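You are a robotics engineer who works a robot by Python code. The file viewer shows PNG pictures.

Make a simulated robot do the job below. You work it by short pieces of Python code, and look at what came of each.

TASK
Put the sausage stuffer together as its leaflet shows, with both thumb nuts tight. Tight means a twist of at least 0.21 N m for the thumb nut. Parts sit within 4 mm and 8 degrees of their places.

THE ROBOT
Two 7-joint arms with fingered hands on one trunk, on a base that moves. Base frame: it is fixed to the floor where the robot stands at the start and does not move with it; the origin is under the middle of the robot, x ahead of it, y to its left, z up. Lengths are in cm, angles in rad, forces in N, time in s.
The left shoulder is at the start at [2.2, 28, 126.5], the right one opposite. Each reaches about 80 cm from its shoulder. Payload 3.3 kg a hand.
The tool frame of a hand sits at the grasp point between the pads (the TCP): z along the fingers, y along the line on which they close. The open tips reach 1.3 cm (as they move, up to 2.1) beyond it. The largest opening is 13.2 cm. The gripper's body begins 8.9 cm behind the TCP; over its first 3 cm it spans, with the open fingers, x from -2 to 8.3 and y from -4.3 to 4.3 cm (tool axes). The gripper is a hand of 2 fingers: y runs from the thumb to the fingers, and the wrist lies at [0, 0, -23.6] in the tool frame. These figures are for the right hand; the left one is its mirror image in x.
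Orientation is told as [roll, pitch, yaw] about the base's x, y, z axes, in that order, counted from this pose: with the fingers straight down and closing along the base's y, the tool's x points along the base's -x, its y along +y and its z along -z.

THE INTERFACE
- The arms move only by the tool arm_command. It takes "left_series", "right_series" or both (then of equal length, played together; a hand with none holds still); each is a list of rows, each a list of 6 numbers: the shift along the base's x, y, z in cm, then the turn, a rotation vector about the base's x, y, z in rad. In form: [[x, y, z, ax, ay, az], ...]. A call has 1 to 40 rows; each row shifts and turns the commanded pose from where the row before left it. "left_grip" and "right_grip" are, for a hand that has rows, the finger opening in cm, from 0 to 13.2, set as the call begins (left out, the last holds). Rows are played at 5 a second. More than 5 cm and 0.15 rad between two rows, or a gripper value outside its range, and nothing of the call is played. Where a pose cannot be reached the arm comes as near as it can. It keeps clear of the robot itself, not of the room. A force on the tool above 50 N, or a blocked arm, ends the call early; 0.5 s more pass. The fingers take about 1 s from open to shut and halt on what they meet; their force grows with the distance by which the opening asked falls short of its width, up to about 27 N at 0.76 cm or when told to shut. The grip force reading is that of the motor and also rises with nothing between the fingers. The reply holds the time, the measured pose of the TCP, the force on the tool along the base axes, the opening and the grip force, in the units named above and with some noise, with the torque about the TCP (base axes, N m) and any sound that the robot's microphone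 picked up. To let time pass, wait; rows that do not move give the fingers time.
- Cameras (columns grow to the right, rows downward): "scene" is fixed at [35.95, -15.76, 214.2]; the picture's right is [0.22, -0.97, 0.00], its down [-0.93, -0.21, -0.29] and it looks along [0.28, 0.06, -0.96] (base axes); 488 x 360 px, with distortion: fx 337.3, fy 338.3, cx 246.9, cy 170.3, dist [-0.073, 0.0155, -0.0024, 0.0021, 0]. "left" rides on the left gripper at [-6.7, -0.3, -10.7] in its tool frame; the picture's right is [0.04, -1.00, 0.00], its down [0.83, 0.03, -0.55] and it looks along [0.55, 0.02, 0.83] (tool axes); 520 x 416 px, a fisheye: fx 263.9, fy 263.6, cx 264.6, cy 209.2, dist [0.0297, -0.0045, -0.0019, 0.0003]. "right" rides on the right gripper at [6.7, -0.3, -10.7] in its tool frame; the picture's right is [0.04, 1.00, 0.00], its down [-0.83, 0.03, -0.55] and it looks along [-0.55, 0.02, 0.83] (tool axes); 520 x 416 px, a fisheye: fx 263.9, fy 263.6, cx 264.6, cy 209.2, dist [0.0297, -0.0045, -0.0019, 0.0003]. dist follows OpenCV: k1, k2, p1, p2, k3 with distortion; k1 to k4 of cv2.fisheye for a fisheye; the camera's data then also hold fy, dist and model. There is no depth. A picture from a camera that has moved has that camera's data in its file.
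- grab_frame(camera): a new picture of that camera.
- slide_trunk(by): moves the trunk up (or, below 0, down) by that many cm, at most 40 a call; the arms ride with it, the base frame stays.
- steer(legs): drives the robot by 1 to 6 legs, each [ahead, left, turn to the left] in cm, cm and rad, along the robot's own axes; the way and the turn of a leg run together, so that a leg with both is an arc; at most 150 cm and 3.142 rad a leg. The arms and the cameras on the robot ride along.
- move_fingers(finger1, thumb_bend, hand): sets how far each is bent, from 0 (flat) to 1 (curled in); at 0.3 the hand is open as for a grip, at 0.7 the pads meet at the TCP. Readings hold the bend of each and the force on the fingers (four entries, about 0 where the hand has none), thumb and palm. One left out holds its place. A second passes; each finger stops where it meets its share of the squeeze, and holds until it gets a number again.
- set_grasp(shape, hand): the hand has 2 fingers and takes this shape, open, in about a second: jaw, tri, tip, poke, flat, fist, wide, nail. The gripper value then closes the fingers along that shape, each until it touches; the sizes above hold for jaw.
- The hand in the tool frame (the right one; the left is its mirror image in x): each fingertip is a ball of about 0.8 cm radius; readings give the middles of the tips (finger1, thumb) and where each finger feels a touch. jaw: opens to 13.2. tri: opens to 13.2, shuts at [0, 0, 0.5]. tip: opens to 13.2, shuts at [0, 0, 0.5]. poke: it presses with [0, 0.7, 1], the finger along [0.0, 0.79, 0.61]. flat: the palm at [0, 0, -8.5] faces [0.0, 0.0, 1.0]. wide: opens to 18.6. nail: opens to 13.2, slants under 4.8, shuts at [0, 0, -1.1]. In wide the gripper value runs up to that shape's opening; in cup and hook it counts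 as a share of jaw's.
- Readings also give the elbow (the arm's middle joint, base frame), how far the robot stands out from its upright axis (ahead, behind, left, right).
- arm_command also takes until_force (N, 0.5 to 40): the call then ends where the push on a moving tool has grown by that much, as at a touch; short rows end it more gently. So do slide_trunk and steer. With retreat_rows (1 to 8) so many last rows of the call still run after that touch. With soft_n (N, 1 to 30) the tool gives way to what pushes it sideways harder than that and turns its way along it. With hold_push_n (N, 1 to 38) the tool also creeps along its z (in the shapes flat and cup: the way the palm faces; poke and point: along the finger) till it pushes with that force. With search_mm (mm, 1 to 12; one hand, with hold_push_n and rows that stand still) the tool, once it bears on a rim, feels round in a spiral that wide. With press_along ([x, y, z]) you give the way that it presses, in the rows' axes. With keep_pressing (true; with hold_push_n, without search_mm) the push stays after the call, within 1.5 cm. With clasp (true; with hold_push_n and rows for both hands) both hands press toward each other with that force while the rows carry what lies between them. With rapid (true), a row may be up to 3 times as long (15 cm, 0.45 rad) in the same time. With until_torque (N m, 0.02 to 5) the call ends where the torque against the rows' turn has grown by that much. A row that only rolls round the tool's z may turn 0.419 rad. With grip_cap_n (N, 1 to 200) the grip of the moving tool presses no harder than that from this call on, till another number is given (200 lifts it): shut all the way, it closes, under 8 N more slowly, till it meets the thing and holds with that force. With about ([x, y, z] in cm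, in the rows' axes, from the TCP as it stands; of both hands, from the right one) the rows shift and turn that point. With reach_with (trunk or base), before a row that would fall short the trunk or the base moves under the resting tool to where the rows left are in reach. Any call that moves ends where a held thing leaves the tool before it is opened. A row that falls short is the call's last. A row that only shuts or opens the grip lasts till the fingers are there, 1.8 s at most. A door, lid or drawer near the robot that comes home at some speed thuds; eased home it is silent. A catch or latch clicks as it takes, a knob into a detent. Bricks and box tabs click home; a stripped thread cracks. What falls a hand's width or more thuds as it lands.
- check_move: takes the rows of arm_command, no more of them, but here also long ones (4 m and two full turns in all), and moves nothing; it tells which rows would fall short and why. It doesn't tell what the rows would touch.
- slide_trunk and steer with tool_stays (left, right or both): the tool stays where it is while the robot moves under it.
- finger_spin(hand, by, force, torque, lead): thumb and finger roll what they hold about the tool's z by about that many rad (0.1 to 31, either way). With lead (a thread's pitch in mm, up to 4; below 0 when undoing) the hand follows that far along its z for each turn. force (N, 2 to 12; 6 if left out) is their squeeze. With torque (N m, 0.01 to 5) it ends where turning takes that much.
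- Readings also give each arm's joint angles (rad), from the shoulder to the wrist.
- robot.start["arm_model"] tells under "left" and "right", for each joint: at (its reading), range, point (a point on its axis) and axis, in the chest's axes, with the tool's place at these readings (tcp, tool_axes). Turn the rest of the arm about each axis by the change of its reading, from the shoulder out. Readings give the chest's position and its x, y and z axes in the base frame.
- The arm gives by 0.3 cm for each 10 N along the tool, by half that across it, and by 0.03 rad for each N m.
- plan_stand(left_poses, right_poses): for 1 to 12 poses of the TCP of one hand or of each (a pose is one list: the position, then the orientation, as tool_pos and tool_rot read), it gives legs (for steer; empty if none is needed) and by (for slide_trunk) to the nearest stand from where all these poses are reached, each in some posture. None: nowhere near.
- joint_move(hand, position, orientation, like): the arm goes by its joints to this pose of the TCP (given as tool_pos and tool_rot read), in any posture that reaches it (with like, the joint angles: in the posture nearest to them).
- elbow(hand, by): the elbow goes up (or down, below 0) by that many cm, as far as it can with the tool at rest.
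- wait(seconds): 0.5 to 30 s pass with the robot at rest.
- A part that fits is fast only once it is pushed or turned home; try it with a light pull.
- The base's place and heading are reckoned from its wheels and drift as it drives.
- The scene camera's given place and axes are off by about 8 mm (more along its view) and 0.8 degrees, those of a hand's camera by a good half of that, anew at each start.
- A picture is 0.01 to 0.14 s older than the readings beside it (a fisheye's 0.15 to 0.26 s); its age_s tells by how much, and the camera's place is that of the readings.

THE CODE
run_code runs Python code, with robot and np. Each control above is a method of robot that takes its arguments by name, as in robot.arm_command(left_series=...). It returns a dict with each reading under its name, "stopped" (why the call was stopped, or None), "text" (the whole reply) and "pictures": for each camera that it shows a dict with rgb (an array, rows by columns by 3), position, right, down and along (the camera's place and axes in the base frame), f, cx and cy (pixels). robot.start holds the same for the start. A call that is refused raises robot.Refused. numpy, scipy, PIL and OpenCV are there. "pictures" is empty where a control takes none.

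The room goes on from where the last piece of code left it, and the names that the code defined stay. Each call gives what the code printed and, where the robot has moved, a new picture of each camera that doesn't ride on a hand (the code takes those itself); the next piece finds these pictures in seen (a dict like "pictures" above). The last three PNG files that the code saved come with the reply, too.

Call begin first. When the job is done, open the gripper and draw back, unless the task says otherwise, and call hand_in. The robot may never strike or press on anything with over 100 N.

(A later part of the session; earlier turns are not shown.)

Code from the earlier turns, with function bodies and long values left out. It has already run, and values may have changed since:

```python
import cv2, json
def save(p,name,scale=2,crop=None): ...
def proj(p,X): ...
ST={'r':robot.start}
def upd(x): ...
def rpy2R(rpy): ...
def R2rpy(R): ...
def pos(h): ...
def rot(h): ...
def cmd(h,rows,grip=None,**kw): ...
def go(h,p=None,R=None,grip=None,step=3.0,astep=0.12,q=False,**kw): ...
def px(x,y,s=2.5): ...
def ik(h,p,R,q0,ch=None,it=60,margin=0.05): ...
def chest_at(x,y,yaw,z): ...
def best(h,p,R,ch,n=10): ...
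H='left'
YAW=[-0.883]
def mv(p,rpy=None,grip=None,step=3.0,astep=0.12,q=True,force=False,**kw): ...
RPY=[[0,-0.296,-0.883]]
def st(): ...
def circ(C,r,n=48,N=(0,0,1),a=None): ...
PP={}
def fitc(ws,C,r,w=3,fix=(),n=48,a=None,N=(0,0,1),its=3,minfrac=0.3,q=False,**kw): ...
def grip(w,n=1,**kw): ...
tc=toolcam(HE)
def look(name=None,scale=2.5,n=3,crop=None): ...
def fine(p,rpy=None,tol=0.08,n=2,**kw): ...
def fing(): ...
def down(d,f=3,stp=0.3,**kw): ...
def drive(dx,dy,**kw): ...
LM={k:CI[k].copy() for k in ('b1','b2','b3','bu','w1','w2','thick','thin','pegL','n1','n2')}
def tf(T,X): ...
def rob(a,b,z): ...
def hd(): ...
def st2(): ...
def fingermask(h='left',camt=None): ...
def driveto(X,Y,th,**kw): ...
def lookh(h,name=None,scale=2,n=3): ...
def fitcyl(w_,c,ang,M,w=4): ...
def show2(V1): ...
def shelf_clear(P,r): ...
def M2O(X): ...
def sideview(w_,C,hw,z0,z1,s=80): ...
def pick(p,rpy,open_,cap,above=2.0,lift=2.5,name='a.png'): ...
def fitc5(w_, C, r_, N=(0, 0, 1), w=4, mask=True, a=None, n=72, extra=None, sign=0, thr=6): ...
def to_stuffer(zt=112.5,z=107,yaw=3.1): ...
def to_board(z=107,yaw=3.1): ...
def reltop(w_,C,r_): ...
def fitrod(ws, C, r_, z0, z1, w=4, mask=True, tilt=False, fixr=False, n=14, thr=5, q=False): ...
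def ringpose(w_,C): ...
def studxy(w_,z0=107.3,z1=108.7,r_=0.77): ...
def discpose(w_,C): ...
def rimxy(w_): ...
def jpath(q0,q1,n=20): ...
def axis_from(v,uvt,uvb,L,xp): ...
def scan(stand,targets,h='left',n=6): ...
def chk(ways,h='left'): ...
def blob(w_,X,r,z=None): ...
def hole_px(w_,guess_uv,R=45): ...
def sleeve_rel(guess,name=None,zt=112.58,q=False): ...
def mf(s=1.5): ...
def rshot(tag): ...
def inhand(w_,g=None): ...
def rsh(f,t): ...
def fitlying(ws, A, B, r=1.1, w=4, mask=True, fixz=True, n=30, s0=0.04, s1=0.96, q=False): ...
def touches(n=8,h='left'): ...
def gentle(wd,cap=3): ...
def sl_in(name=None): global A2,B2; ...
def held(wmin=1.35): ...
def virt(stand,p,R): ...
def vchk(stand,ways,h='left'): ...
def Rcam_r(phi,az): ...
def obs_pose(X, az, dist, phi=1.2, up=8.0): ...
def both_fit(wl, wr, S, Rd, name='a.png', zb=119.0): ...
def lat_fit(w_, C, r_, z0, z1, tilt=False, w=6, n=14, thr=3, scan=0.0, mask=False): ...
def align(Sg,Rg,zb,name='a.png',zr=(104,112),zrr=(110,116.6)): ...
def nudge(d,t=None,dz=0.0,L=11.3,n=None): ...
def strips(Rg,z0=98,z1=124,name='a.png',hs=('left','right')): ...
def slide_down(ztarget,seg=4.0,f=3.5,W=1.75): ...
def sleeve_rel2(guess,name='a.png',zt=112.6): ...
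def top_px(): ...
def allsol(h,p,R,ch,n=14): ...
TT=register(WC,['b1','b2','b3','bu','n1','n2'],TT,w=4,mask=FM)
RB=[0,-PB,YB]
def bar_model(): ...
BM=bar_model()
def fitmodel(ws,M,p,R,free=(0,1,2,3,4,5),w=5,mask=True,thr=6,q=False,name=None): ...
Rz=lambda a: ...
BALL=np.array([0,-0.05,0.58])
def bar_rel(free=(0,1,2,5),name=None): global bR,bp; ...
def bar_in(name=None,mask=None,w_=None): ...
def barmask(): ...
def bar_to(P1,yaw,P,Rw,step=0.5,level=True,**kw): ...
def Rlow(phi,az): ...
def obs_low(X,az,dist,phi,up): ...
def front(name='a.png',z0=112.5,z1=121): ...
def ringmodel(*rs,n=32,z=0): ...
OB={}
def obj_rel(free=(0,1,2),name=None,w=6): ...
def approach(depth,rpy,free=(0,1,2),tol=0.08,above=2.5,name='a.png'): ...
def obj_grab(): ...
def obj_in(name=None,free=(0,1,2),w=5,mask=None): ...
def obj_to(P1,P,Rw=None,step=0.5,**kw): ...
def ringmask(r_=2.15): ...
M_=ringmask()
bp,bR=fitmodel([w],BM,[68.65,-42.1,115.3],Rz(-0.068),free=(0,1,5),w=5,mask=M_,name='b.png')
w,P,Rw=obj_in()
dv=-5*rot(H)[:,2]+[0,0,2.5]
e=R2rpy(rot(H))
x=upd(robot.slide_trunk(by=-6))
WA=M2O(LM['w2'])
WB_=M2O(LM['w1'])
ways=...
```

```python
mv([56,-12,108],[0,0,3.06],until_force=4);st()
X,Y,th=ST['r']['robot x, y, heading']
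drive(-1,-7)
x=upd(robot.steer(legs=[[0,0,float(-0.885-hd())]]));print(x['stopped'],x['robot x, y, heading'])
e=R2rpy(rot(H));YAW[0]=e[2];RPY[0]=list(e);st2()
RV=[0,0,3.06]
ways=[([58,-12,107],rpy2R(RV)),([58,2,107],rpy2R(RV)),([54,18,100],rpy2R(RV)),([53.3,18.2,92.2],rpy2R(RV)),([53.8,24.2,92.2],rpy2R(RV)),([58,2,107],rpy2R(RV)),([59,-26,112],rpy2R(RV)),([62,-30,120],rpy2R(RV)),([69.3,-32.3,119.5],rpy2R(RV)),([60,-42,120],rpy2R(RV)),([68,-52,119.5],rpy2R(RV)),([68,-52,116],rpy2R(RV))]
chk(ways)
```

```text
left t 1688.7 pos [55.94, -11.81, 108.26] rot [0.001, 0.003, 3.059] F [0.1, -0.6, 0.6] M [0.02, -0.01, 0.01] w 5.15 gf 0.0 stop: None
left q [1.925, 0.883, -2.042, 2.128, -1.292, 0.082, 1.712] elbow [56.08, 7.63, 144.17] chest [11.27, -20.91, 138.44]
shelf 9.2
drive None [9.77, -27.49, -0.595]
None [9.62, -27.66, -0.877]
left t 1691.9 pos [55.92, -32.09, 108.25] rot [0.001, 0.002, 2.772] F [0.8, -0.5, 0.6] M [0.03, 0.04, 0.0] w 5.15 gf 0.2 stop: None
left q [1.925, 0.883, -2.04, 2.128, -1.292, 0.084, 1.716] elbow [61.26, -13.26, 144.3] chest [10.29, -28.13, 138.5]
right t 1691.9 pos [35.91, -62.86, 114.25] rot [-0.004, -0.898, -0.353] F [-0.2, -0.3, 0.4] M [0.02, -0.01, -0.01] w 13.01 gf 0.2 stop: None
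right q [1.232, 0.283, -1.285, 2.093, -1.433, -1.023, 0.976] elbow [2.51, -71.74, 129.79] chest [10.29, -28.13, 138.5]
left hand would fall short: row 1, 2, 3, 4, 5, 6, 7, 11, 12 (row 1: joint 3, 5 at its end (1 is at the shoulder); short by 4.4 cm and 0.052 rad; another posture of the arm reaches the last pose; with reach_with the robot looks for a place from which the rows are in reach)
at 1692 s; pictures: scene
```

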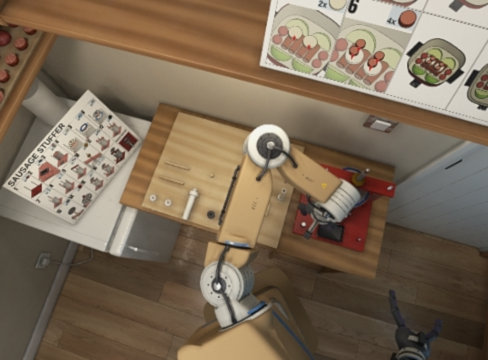

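```python
import inspect
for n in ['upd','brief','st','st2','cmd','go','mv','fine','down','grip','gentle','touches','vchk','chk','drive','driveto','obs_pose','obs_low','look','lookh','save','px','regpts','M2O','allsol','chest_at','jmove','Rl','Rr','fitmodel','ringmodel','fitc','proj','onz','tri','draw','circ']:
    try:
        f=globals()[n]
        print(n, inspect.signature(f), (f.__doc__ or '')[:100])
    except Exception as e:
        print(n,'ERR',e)
print(PP)
print(TT)
```

```text
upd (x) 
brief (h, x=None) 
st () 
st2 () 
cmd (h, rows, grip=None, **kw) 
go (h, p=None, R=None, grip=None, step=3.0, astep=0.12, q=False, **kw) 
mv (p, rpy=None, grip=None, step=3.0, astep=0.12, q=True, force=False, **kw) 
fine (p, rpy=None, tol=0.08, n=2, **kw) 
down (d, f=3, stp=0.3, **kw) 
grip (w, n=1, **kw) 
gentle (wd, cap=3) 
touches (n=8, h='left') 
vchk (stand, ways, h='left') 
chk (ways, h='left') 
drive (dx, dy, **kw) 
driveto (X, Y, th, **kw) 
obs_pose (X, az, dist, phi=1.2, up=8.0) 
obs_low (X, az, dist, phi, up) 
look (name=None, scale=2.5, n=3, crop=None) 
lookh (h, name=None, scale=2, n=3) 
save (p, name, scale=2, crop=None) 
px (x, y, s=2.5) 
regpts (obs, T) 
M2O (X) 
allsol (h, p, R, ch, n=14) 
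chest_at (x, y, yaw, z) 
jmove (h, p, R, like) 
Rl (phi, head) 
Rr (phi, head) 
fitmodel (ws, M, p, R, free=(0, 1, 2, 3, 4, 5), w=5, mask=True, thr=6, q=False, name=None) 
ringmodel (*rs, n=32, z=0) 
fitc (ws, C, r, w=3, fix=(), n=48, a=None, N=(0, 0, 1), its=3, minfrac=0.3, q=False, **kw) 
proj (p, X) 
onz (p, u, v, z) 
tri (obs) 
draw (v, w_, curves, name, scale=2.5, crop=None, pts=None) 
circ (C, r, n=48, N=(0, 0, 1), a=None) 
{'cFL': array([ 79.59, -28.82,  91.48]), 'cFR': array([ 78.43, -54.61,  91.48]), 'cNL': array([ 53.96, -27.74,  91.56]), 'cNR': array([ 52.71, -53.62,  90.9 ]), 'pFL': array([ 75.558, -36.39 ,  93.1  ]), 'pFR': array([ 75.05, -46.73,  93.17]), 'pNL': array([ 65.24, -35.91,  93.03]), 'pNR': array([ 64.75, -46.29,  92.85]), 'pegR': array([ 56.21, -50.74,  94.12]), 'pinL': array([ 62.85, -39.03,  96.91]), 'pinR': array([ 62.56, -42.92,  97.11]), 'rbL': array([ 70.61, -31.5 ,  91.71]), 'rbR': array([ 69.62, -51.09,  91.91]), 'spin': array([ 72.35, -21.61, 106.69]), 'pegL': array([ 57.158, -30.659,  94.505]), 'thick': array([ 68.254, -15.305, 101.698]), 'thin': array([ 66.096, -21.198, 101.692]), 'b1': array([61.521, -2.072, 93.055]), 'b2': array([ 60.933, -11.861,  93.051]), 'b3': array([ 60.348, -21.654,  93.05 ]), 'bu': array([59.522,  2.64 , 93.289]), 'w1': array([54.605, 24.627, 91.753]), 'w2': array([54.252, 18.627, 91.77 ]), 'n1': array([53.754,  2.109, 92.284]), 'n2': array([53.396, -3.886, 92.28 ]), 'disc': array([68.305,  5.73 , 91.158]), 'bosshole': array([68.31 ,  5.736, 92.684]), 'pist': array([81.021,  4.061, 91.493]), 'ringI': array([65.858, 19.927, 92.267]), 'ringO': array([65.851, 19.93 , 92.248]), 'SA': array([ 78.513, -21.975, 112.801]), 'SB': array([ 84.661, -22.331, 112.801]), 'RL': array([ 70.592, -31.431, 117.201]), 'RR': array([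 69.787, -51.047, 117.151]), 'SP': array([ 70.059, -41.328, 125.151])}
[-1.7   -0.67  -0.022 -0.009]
at 1692 s; pictures: none, as the robot has not moved
```

```python
s=robot.grab_frame(camera='scene')
print(s.keys())
p=s['pictures']['scene']
save(p,'sc',2.5)
wl=lookh('left','l',2)
wr=lookh('right','r',2)
st(); st2()
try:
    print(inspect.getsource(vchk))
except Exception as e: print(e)
import dis
```

```text
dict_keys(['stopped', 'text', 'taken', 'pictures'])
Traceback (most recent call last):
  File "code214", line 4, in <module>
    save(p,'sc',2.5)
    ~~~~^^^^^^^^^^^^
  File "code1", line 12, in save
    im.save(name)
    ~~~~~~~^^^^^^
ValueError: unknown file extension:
at 1692 s; pictures: none, as the robot has not moved
```

```python
save(p,'sc.png',2.5)
wl=lookh('left','l.png',2)
wr=lookh('right','r.png',2)
st(); st2()
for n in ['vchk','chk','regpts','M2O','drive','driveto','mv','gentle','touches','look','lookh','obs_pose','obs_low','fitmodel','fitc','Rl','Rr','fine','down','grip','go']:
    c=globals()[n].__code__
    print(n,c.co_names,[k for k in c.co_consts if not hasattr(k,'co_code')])
```

```text
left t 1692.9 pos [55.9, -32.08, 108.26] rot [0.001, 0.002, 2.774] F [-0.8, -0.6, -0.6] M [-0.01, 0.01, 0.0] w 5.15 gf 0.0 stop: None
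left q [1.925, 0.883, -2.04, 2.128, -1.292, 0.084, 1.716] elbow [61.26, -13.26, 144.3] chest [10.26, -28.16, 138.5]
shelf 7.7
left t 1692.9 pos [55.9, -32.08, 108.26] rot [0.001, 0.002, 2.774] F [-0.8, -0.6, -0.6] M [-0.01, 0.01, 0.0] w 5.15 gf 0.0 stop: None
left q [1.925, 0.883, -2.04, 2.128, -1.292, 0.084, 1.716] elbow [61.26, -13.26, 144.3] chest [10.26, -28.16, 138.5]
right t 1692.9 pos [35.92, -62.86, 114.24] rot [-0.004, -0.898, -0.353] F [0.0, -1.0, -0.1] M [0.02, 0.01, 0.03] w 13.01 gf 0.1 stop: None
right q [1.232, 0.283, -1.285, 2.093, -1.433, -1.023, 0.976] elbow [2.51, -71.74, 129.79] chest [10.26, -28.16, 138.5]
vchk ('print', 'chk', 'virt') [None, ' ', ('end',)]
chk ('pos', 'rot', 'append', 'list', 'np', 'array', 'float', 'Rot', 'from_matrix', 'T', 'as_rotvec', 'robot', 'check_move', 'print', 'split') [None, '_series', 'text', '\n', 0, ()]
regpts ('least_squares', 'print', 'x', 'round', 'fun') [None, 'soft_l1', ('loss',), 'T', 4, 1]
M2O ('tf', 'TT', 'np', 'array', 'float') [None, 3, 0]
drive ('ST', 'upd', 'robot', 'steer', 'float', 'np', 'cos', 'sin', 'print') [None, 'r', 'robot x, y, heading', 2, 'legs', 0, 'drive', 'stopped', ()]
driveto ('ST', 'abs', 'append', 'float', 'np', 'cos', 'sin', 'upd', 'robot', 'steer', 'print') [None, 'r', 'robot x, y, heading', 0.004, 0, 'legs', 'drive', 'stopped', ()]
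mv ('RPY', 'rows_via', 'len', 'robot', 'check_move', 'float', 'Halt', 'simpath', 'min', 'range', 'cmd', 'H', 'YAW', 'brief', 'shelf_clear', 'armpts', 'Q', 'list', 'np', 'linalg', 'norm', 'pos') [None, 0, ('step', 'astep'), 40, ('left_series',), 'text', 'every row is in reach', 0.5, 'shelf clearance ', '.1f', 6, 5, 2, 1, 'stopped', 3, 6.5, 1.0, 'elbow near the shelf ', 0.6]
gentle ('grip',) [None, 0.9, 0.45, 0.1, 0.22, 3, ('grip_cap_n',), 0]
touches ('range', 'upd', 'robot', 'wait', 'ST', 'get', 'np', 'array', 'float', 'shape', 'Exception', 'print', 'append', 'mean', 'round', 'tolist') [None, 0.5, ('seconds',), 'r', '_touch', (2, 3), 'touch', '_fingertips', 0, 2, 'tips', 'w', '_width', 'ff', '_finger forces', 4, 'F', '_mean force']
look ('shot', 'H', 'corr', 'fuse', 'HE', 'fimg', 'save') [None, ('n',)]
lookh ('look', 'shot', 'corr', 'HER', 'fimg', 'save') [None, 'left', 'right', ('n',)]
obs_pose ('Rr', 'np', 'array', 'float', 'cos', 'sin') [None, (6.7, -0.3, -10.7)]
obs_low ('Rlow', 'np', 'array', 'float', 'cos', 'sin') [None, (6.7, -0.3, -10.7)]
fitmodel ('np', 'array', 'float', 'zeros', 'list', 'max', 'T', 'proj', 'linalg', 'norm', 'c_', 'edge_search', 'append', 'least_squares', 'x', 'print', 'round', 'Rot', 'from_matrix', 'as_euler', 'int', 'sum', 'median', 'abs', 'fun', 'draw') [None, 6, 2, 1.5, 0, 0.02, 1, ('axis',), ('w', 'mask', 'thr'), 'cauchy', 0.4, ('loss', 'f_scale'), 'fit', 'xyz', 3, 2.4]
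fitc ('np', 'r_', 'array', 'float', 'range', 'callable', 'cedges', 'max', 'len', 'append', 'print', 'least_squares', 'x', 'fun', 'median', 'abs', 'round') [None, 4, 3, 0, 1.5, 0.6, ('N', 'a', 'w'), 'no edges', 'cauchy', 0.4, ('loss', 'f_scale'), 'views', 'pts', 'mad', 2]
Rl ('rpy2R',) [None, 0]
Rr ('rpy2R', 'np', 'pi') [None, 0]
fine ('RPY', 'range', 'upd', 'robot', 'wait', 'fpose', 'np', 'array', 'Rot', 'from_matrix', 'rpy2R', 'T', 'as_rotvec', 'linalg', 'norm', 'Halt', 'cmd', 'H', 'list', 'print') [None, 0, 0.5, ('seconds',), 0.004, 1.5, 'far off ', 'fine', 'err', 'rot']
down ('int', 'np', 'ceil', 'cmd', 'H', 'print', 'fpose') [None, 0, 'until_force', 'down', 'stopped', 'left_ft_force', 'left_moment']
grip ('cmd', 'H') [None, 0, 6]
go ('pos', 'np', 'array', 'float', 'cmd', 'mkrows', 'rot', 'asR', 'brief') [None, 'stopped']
at 1693 s; pictures: scene, sc.png, l.png, r.png
```

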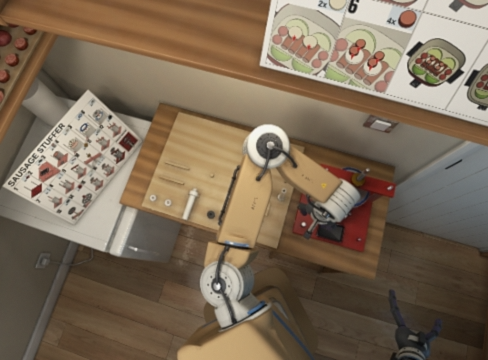

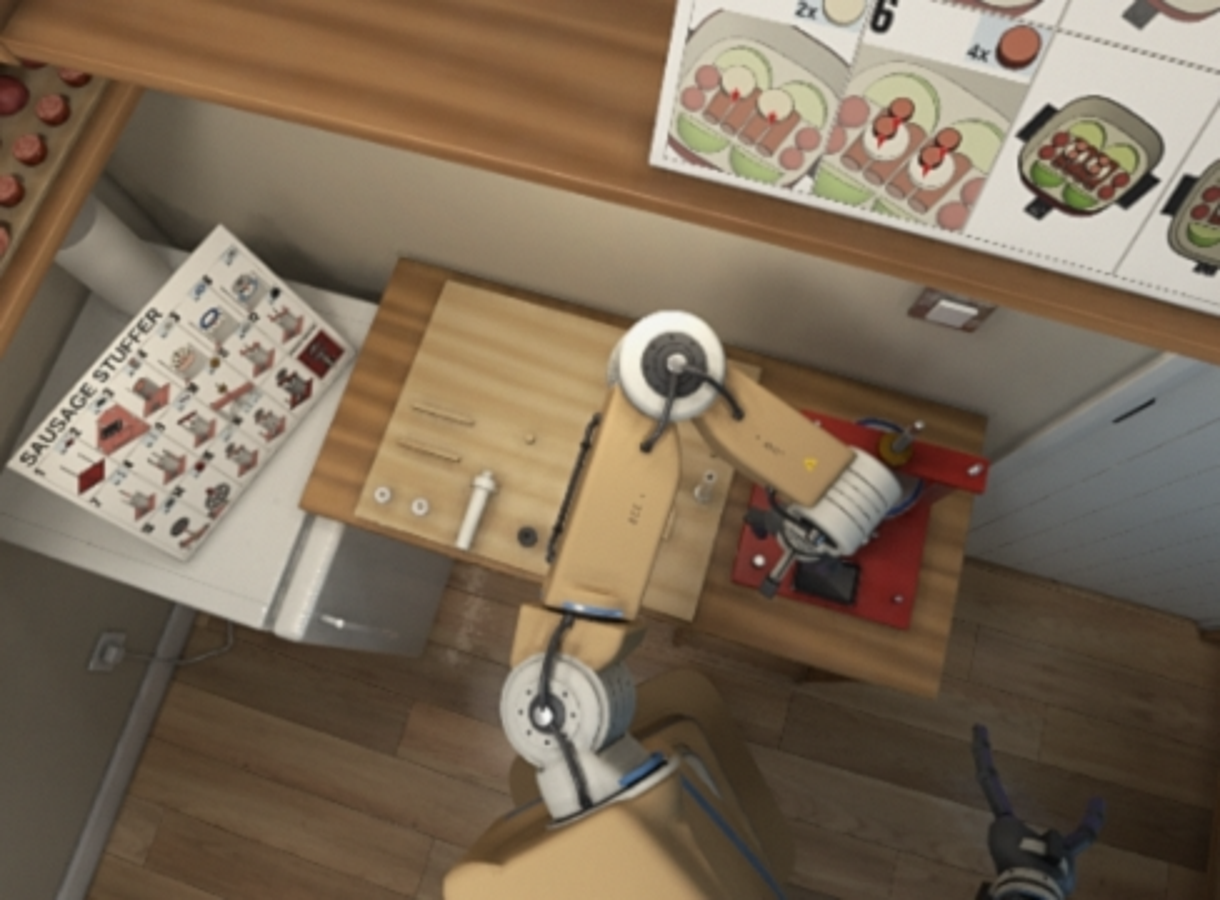

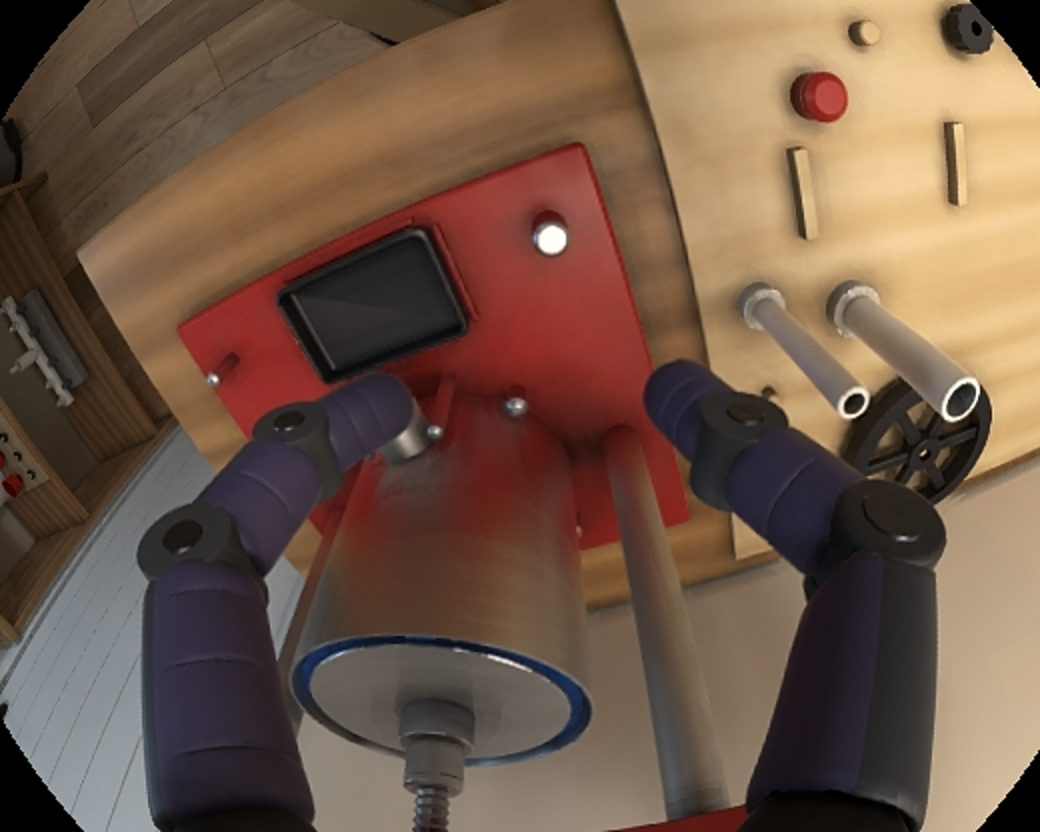

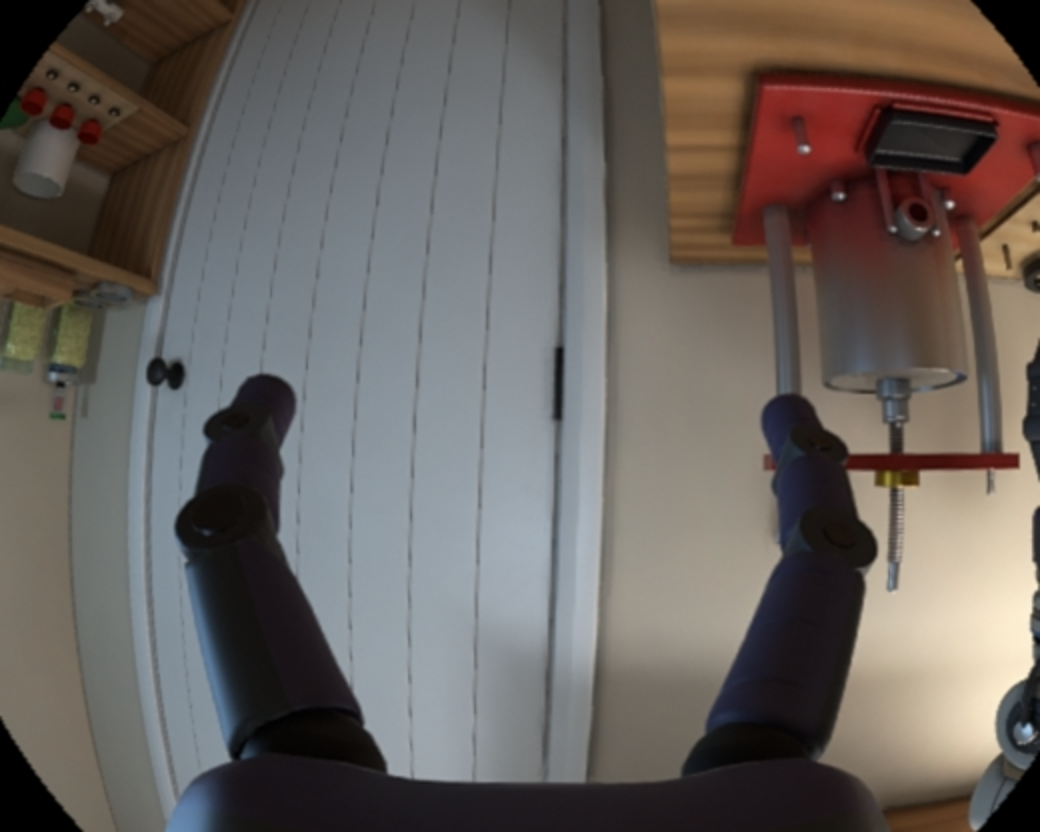

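```python
import time
print(robot.start['arm_model']['left'].keys() if isinstance(robot.start['arm_model']['left'],dict) else type(robot.start['arm_model']['left']))
am=robot.start['arm_model']['left']
print(am)
ch=chest_at(9.62,-27.66,-0.877,138.5); print(ch)
t=time.time()
s=allsol('left',np.array([69.3,-32.3,119.5]),rpy2R([0,0,3.06]),ch)
print(time.time()-t,s)
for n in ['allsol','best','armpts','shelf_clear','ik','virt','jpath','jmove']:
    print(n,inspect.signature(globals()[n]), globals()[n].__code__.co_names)
print(M2O(PP['w1']),M2O(PP['w2']),M2O(PP['n1']),M2O(PP['n2']),M2O(PP['RL']),M2O(PP['RR']))
```

```text
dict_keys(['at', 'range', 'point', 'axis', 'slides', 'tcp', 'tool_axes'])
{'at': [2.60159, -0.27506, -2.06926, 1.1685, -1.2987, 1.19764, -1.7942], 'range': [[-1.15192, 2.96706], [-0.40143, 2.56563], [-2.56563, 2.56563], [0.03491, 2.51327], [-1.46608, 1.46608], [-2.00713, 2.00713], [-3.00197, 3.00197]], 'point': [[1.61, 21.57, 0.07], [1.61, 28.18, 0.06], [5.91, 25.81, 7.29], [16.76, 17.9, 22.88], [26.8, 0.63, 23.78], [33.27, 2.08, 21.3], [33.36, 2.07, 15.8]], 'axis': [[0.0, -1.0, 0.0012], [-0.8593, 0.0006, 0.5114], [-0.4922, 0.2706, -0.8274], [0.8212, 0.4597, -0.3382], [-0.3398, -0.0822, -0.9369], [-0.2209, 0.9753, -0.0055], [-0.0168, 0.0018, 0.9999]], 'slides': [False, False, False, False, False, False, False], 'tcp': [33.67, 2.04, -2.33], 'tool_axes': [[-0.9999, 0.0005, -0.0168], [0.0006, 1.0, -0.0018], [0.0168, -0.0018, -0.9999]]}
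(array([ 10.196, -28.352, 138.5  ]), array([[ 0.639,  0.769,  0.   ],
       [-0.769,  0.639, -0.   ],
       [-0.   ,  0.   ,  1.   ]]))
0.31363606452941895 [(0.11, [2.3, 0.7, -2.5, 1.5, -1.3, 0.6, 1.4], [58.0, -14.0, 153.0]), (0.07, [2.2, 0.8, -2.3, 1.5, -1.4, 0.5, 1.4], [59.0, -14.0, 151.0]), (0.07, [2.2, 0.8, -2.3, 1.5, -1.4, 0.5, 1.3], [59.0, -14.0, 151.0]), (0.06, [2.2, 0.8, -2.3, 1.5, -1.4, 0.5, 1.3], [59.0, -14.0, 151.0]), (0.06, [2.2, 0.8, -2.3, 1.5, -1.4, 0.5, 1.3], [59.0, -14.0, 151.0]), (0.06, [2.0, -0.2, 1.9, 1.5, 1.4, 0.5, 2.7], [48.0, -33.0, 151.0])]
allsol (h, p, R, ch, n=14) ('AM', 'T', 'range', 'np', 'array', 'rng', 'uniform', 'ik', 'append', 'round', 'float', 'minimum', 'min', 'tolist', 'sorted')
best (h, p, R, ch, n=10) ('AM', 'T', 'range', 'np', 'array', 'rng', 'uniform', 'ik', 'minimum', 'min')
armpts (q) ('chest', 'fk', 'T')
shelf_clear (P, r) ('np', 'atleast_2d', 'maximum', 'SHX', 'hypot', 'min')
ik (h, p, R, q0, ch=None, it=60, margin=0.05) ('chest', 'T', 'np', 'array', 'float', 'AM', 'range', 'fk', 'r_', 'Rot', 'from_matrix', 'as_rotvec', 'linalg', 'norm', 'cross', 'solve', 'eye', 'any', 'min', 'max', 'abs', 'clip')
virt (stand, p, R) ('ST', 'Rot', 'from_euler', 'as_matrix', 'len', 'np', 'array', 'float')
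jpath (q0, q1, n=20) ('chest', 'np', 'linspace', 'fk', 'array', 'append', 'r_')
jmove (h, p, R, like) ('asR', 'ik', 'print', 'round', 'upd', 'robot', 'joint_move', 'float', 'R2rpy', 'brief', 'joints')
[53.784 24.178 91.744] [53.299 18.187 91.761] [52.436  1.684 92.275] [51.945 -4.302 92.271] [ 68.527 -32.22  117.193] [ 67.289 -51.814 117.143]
at 1693 s; pictures: none, as the robot has not moved
```

```python
ch0=chest_at(0,0,0,138.5)
lo=np.array(am['range'])[:,0]; hi=np.array(am['range'])[:,1]
def marg(q): return np.minimum(q-lo,hi-q)[:6].min()
r=ik('left',np.array([45,20,110.]),rpy2R([0,0,3.0]),np.array([1.93,.88,-2.04,2.13,-1.29,.08,1.72]),ch0)
print(r)
b=best('left',np.array([45,20,110.]),rpy2R([0,0,3.0]),ch0); print(b)
```

```text
(array([ 1.865,  0.273, -2.053,  1.407, -1.222,  0.345,  0.983]), np.float64(2.5553256638124998e-05), array([[  2.51 ,  21.57 , 138.57 ],
       [  2.509,  28.18 , 138.561],
       [ 10.557,  30.534, 141.023],
       [ 30.354,  33.619, 145.704],
       [ 42.848,  18.973, 140.296],
       [ 45.007,  20.003, 133.633],
       [ 45.005,  20.002, 128.133]]))
(np.float64(0.2977430709649096), array([ 1.972,  0.22 , -2.268,  1.464, -1.008,  0.453,  1.092]), array([ 29.786,  32.416, 148.253]))
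at 1693 s; pictures: none, as the robot has not moved
```

```python
def fam(p,cz,yaw=3.0,h='left'):
    ch=chest_at(0,0,0,cz); out=None
    for q0 in ([1.93,.88,-2.04,2.13,-1.29,.08,1.72],[2.2,.2,-2.4,1.2,-1.0,.6,1.0],[1.5,0.3,-2.0,1.4,-0.6,0.3,1.0]):
        for yw in (yaw,):
            q,e,P=ik(h,np.array(p,float),rpy2R([0,0,yw]),np.array(q0),ch)
            if e<0.02:
                m=marg(q)
                if out is None or m>out[0]: out=(m,q,P)
    return out
t=time.time()
for z,cz in ((92,130),(92,140),(117,140),(120,140),(120,146)):
    print('z',z,'chest',cz)
    for y in (60,50,40,30,20,10,0,-10):
        row=[]
        for x in range(25,66,5):
            o=fam([x,y,z],cz)
            row.append('   --   ' if o is None else '%.2f/%3d'%(o[0],o[2][3,2]))
        print('%4d'%y,' '.join(row))
print(time.time()-t)
```

```text
z 92 chest 130
  60 0.25/129 0.25/130 0.23/130 0.18/129    --       --       --       --       --   
  50 0.25/129 0.30/131 0.30/131 0.29/131 0.25/130    --       --       --       --   
  40 0.28/130 0.34/131 0.37/131 0.37/131 0.35/131 0.25/129    --       --       --   
  30 0.17/130 0.34/131 0.37/131 0.39/131 0.40/131 0.34/129    --       --       --   
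  20 0.22/130 0.41/132 0.42/132 0.39/132 0.38/131 0.34/129    --       --       --   
  10 0.37/134 0.39/134 0.39/131 0.41/131 0.32/130 0.08/127    --       --       --   
   0 0.13/130 0.15/130 0.13/130 0.06/129    --       --       --       --       --   
 -10    --       --       --       --       --       --       --       --       --   
z 92 chest 140
  60 0.15/137 0.19/136 0.20/134 0.09/129    --       --       --       --       --   
  50 0.22/137 0.24/137 0.26/136 0.26/135 0.18/131    --       --       --       --   
  40 0.28/136 0.30/136 0.32/136 0.32/135 0.30/134 0.05/129    --       --       --   
  30 0.35/134 0.36/135 0.37/135 0.37/135 0.35/134 0.20/131    --       --       --   
  20 0.40/132 0.40/133 0.41/134 0.40/134 0.36/133 0.05/129    --       --       --   
  10 0.41/132 0.43/133 0.41/133 0.34/133 0.19/132    --       --       --       --   
   0 0.10/132 0.09/132 0.05/132 0.05/125    --       --       --       --       --   
 -10    --       --       --       --       --       --       --       --       --   
z 117 chest 140
  60    --       --    0.05/148 0.06/147    --       --       --       --       --   
  50    --       --    0.06/150 0.14/150 0.07/148    --       --       --       --   
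  40 0.07/149 0.06/149 0.10/150 0.18/151 0.20/151 0.12/148    --       --       --   
  30    --    0.20/155 0.23/155 0.23/152 0.27/151 0.20/150    --       --       --   
  20 0.05/161 0.26/153 0.41/155 0.35/154 0.28/153 0.27/150    --       --       --   
  10 0.27/153 0.43/155 0.41/154 0.41/153 0.33/152 0.14/147    --       --       --   
   0 0.21/152 0.22/151 0.19/151 0.11/150    --       --       --       --       --   
 -10    --       --       --       --       --       --       --       --       --   
z 120 chest 140
  60    --       --       --       --       --       --       --       --       --   
  50    --       --    0.05/151 0.08/151 0.05/150    --       --       --       --   
  40 0.06/151 0.08/152 0.06/152 0.11/152 0.18/152 0.06/149    --       --       --   
  30    --    0.21/156 0.24/156 0.20/156 0.22/153 0.17/152    --       --       --   
  20 0.05/157 0.27/157 0.39/156 0.37/156 0.28/155 0.25/151    --       --       --   
  10 0.27/158 0.41/157 0.38/156 0.38/155 0.32/153 0.11/149    --       --       --   
   0 0.23/154 0.22/155 0.19/153 0.10/151    --       --       --       --       --   
 -10    --       --       --       --       --       --       --       --       --   
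z 120 chest 146
  60    --       --    0.08/152 0.09/151    --       --       --       --       --   
  50    --    0.05/152 0.10/153 0.14/154 0.14/152    --       --       --       --   
  40 0.06/153 0.09/153 0.17/155 0.25/155 0.20/155 0.19/152    --       --       --   
  30    --    0.21/156 0.25/156 0.28/156 0.32/156 0.21/154    --       --       --   
  20 0.05/162 0.26/157 0.39/159 0.34/158 0.32/156 0.28/154    --       --       --   
  10 0.28/157 0.45/159 0.43/158 0.43/157 0.33/156 0.15/152    --       --       --   
   0 0.19/155 0.21/155 0.19/155 0.11/154    --       --       --       --       --   
 -10    --       --       --       --       --       --       --       --       --   
43.85877966880798
at 1693 s; pictures: none, as the robot has not moved
```

```python
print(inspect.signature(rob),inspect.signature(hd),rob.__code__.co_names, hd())
def RF(x,y,z):
    X,Y,th=ST['r']['robot x, y, heading']
    return np.array([X+x*np.cos(th)-y*np.sin(th),Y+x*np.sin(th)+y*np.cos(th),z])
pr=RF(35,-25,112); print(pr)
chk([(pr,rot('right'))],'right')
e=R2rpy(rot('left')); YAW[0]=e[2]; RPY[0]=list(e)
pl=RF(42,20,110); print(pl)
chk([(pl,rot('left'))],'left')
```

```text
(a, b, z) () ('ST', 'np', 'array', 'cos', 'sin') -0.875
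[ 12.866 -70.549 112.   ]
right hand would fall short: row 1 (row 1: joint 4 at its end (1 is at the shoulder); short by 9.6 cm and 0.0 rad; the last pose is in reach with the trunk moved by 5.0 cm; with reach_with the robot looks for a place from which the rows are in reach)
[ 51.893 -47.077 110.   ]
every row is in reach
at 1693 s; pictures: scene
```

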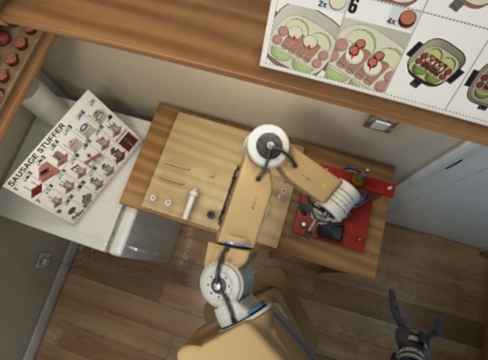

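```python
for P in [(45,-22,112),(46,-15,110),(42,-20,105)]:
    print(P,end=' '); chk([(RF(*P),rot('right'))],'right')
```

```text
(45, -22, 112) every row is in reach
(46, -15, 110) every row is in reach
(42, -20, 105) every row is in reach
at 1693 s; pictures: scene
```

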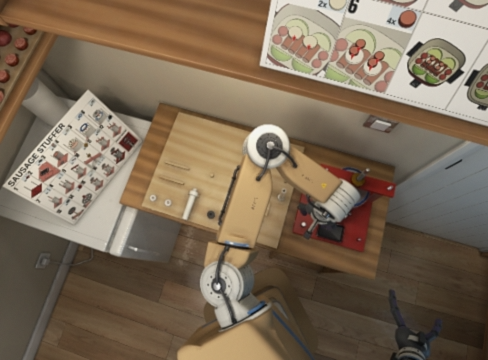

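```python
go('right',RF(45,-22,112),rot('right'))
mv(RF(42,20,110),until_force=10)
drive(-3.6,5)
driveto(6,-4,-0.35)
st2()
w0=look('l.png',2)
```

```text
right t 1695.4 pos [21.42, -76.39, 111.88] rot [-0.003, -0.901, -0.355] F [0.7, 0.2, -0.2] M [-0.01, -0.02, 0.02] w 13.02 gf 0.1 stop: None
drive None [6.43, -23.44, -0.877]
drive None [6.02, -3.4, -0.378]
left t 1708.0 pos [52.49, 0.24, 109.87] rot [0.0, 0.001, -3.007] F [-0.2, 0.3, 0.0] M [-0.03, 0.04, 0.01] w 5.15 gf 0.0 stop: None
left q [1.895, 0.363, -2.018, 1.634, -1.223, 0.276, 1.763] elbow [46.58, 19.32, 146.47] chest [6.71, -3.64, 138.37]
right t 1708.0 pos [40.14, -40.27, 112.0] rot [0.0, -0.901, 0.154] F [-1.1, -1.2, 0.3] M [0.0, 0.0, 0.0] w 13.02 gf 0.0 stop: None
right q [0.979, 1.115, -1.182, 2.253, -0.661, -0.623, 0.115] elbow [1.32, -58.39, 130.79] chest [6.71, -3.64, 138.37]
at 1708 s; pictures: scene, l.png
```

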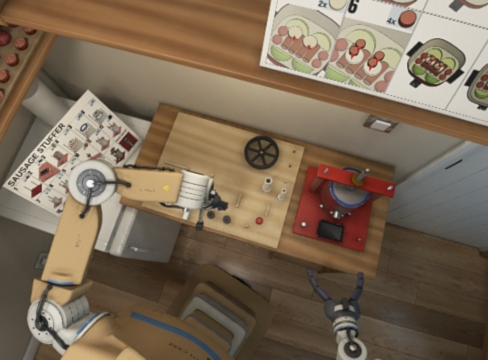

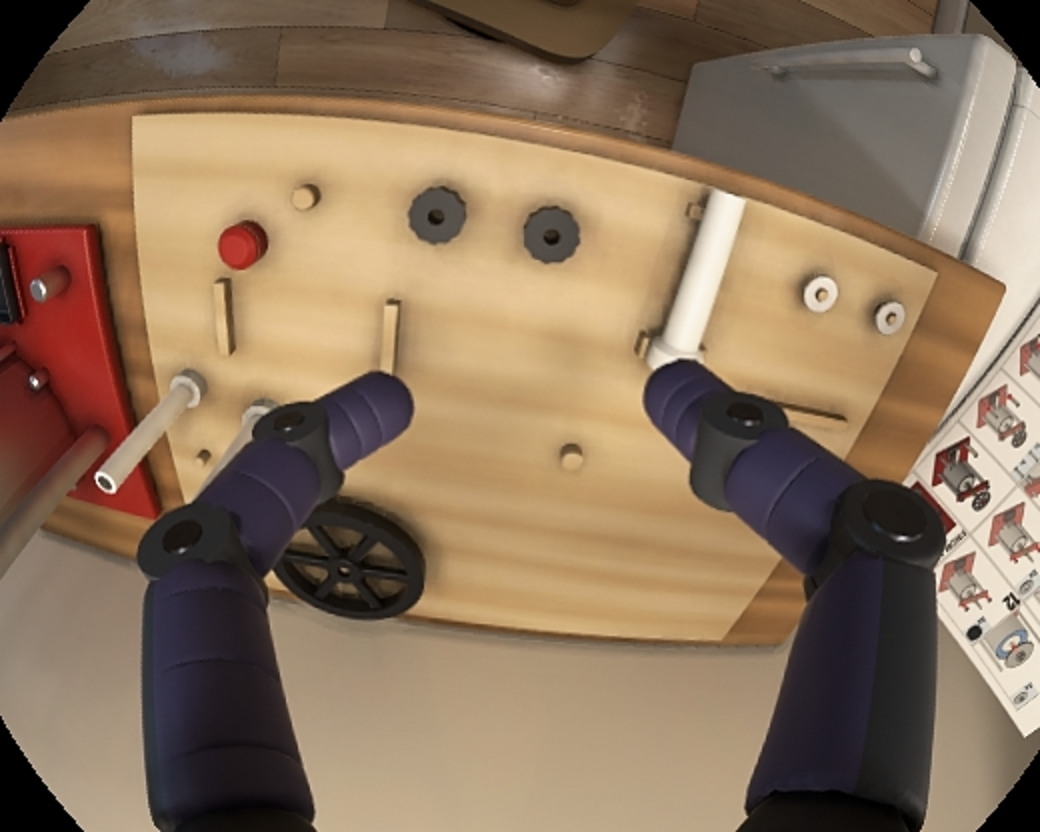

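```python
print(type(w0), w0.keys() if isinstance(w0,dict) else len(w0))
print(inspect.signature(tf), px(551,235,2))
def reg2(obs,T0):
    from scipy.optimize import least_squares
    def f(T):
        r=[]
        for w,k,u,v in obs:
            X=np.array(tf(T,PP[k])).reshape(3)
            r+=list(np.array(proj(w,X)).reshape(2)-np.array(px(u,v,2)))
        return np.array(r)
    s=least_squares(f,T0,loss='soft_l1')
    print('T',s.x.round(4),'res',s.fun.round(1))
    return s.x
TT=reg2([(w0,'n1',551,235),(w0,'n2',436,215),(w0,'w2',820,294),(w0,'w1',890,317),(w0,'thin',105,482),(w0,'pegL',40,290)],TT)
print(M2O(PP['w1']),M2O(PP['w2']),M2O(PP['n1']),M2O(PP['n2']),M2O(PP['RL']),M2O(PP['RR']))
```

```text
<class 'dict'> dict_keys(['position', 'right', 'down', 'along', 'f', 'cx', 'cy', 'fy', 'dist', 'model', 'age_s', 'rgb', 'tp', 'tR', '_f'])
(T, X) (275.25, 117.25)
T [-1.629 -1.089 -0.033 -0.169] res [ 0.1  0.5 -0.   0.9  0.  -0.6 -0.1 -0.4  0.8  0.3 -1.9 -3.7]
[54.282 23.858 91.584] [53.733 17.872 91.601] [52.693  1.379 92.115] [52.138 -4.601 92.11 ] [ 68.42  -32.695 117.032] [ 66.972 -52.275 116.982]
at 1708 s; pictures: none, as the robot has not moved
```

```python
BY=-0.093
e=R2rpy(rot('left')); YAW[0]=e[2]%(2*np.pi); RPY[0]=[e[0],e[1],YAW[0]]
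RV=[0,0,np.pi+BY]
mv([54,18,104],RV,until_force=10)
mv([57.5,20.9,97],RV,until_force=8)
wa=look('a.png',2)
mv([53.7,17.9,96],RV,until_force=8)
wb=look('b.png',2)
st2()
```

```text
left t 1723.7 pos [53.76, 17.74, 96.08] rot [0.004, 0.004, 3.047] F [-0.3, 0.5, 0.0] M [-0.02, -0.01, 0.04] w 5.15 gf 0.1 stop: None
left q [1.604, 0.86, -2.131, 1.707, -1.028, -0.052, 1.107] elbow [45.45, 33.5, 137.3] chest [6.63, -3.66, 137.94]
right t 1723.7 pos [40.16, -40.28, 111.81] rot [-0.002, -0.898, 0.151] F [-0.2, 0.8, -1.1] M [0.01, 0.01, 0.03] w 13.02 gf 0.0 stop: None
right q [0.991, 1.115, -1.175, 2.258, -0.686, -0.62, 0.136] elbow [1.24, -58.28, 130.6] chest [6.63, -3.66, 137.94]
at 1724 s; pictures: scene, a.png, b.png
```

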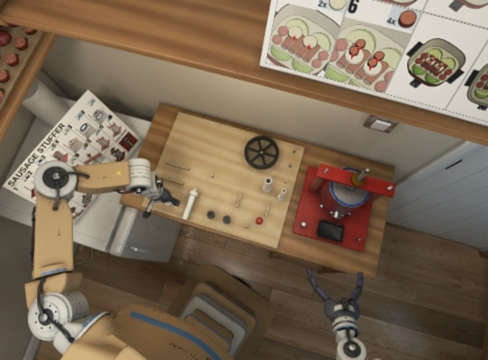

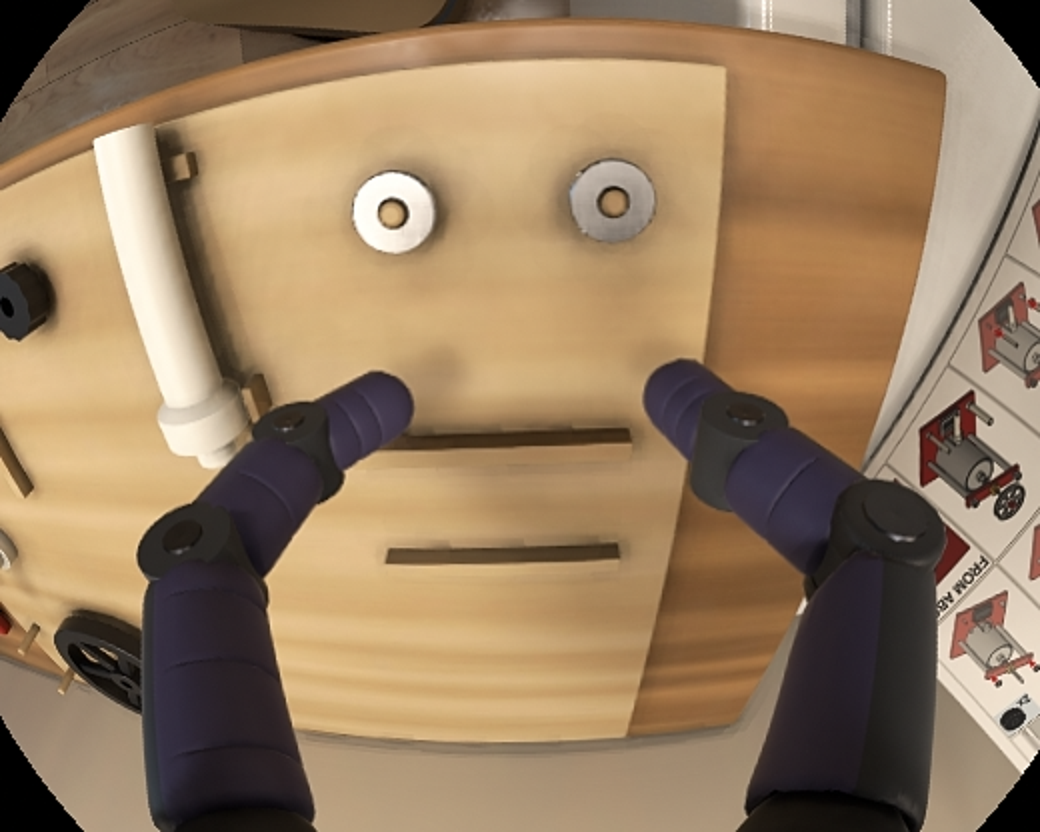

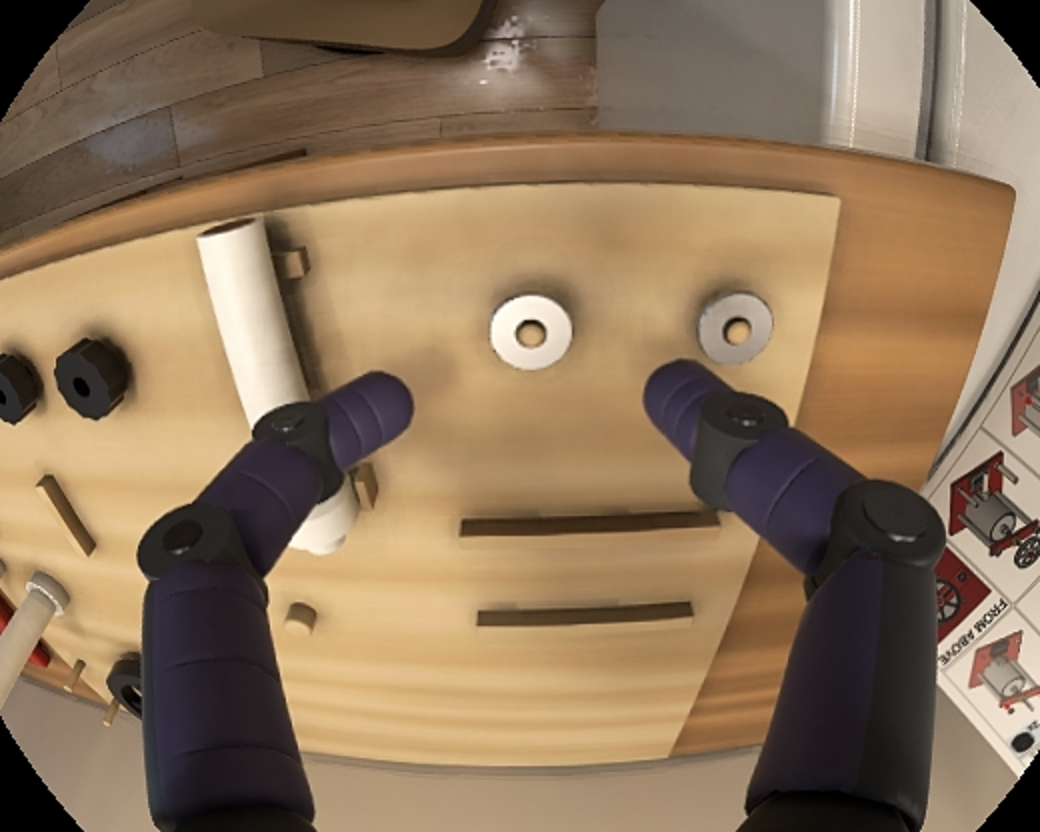

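```python
for k in ('w2','w1'):
    r=fitc([w0,wa,wb],M2O(PP[k]),1.135)
    print(k,r)
    r=fitc([wa,wb],M2O(PP[k]),1.135)
    print(k,r)
save(wb,'a.png',8,crop=(230,130,400,200))
save(wa,'b.png',8,crop=(160,65,345,140))
save(w0,'c.png',10,crop=(390,125,470,180))
```

```text
[53.801 17.867 91.696  1.147] views 3 pts 144 mad 0.27
w2 [53.801 17.867 91.696  1.147]
[53.808 17.863 91.687  1.148] views 2 pts 96 mad 0.38
w2 [53.808 17.863 91.687  1.148]
[54.395 23.85  91.697  1.15 ] views 3 pts 142 mad 0.47
w1 [54.395 23.85  91.697  1.15 ]
[54.431 23.888 91.551  1.172] views 2 pts 81 mad 0.38
w1 [54.431 23.888 91.551  1.172]
at 1724 s; pictures: a.png, b.png, c.png
```

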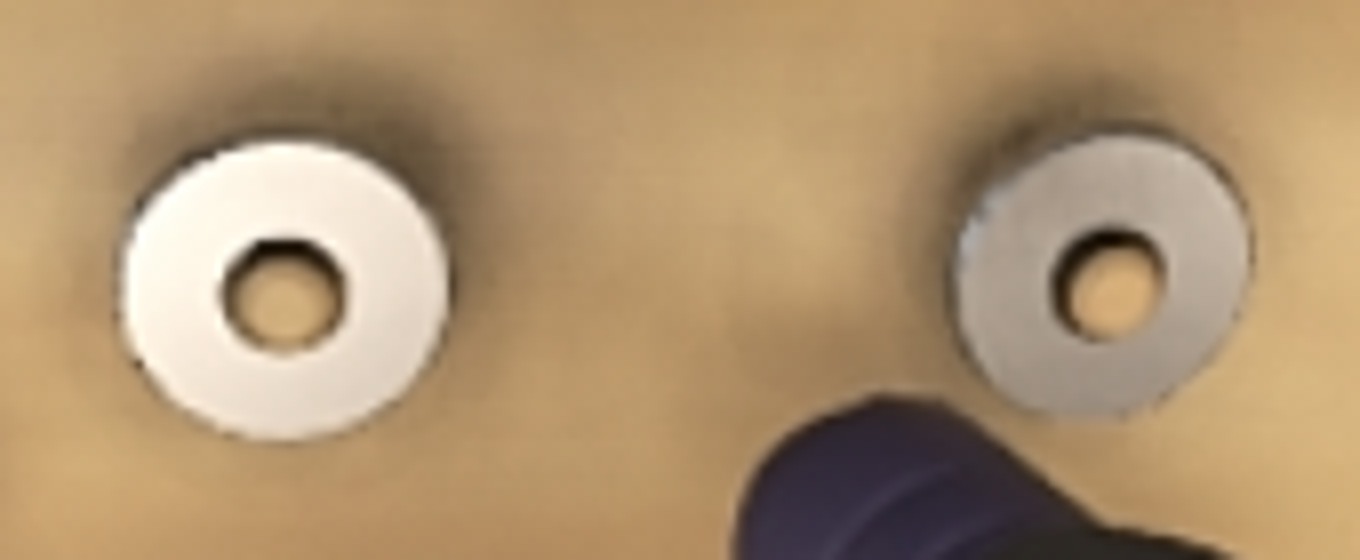

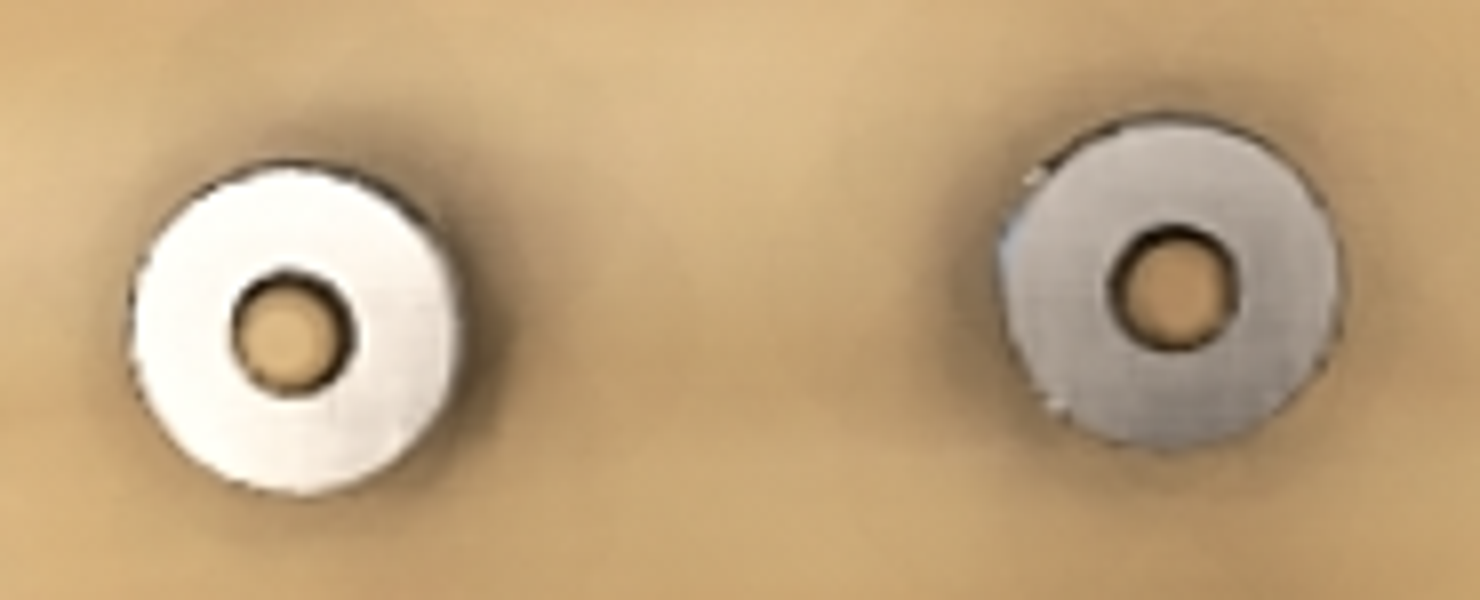

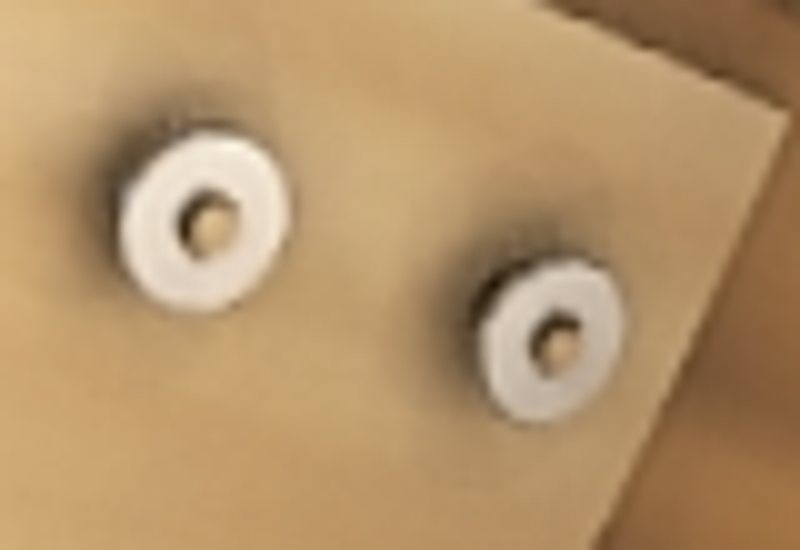

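```python
W2=np.array([53.80,17.865,91.70])
RW=[0,0,np.pi+BY-0.30]
def tcp_for(ball,rpy): return np.array(ball)-rpy2R(rpy)@np.array(BALL)
mv(tcp_for(W2+[0,0,2.5],RW),RW,grip=3.4,until_force=5)
fine(tcp_for(W2+[0,0,2.5],RW),RW)
wc=look('a.png',2)
r=fitc([wa,wb,wc],W2,1.148); print(r)
r=fitc([wc],W2,1.148,fix=(3,)); print(r)
print(ST['r']['_fingertips'] if '_fingertips' in ST['r'] else [k for k in ST['r']])
print(wc['tp'],R2rpy(wc['tR']))
```

```text
fine [53.98  17.828 94.787] err [-0.2   -0.01  -0.007] rot [-0.005 -0.008  0.006]
[53.842 17.826 91.758  1.142] views 3 pts 136 mad 0.6
[53.842 17.826 91.758  1.142]
[53.926 17.865 91.768  1.148] views 1 pts 48 mad 0.13
[53.926 17.865 91.768  1.148]
['stopped', 'text', 't', 'left_tool_pos', 'left_tool_rot', 'left_ft_force', 'left_mean force', 'left_moment', 'left_width', 'left_grasp_force', 'left_shape', 'left_bend', 'left_finger forces', 'left_fingertips', 'left_joint angles', 'left_elbow', 'right_tool_pos', 'right_tool_rot', 'right_ft_force', 'right_mean force', 'right_moment', 'right_width', 'right_grasp_force', 'right_shape', 'right_bend', 'right_finger forces', 'right_fingertips', 'right_joint angles', 'right_elbow', 'trunk travel left (down, up)', 'robot x, y, heading', 'stands out', 'chest position', 'chest axes', 'stops so far', 'pictures']
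[54.02 17.9  94.79] [-0.001 -0.009  2.743]
at 1728 s; pictures: scene, a.png
```

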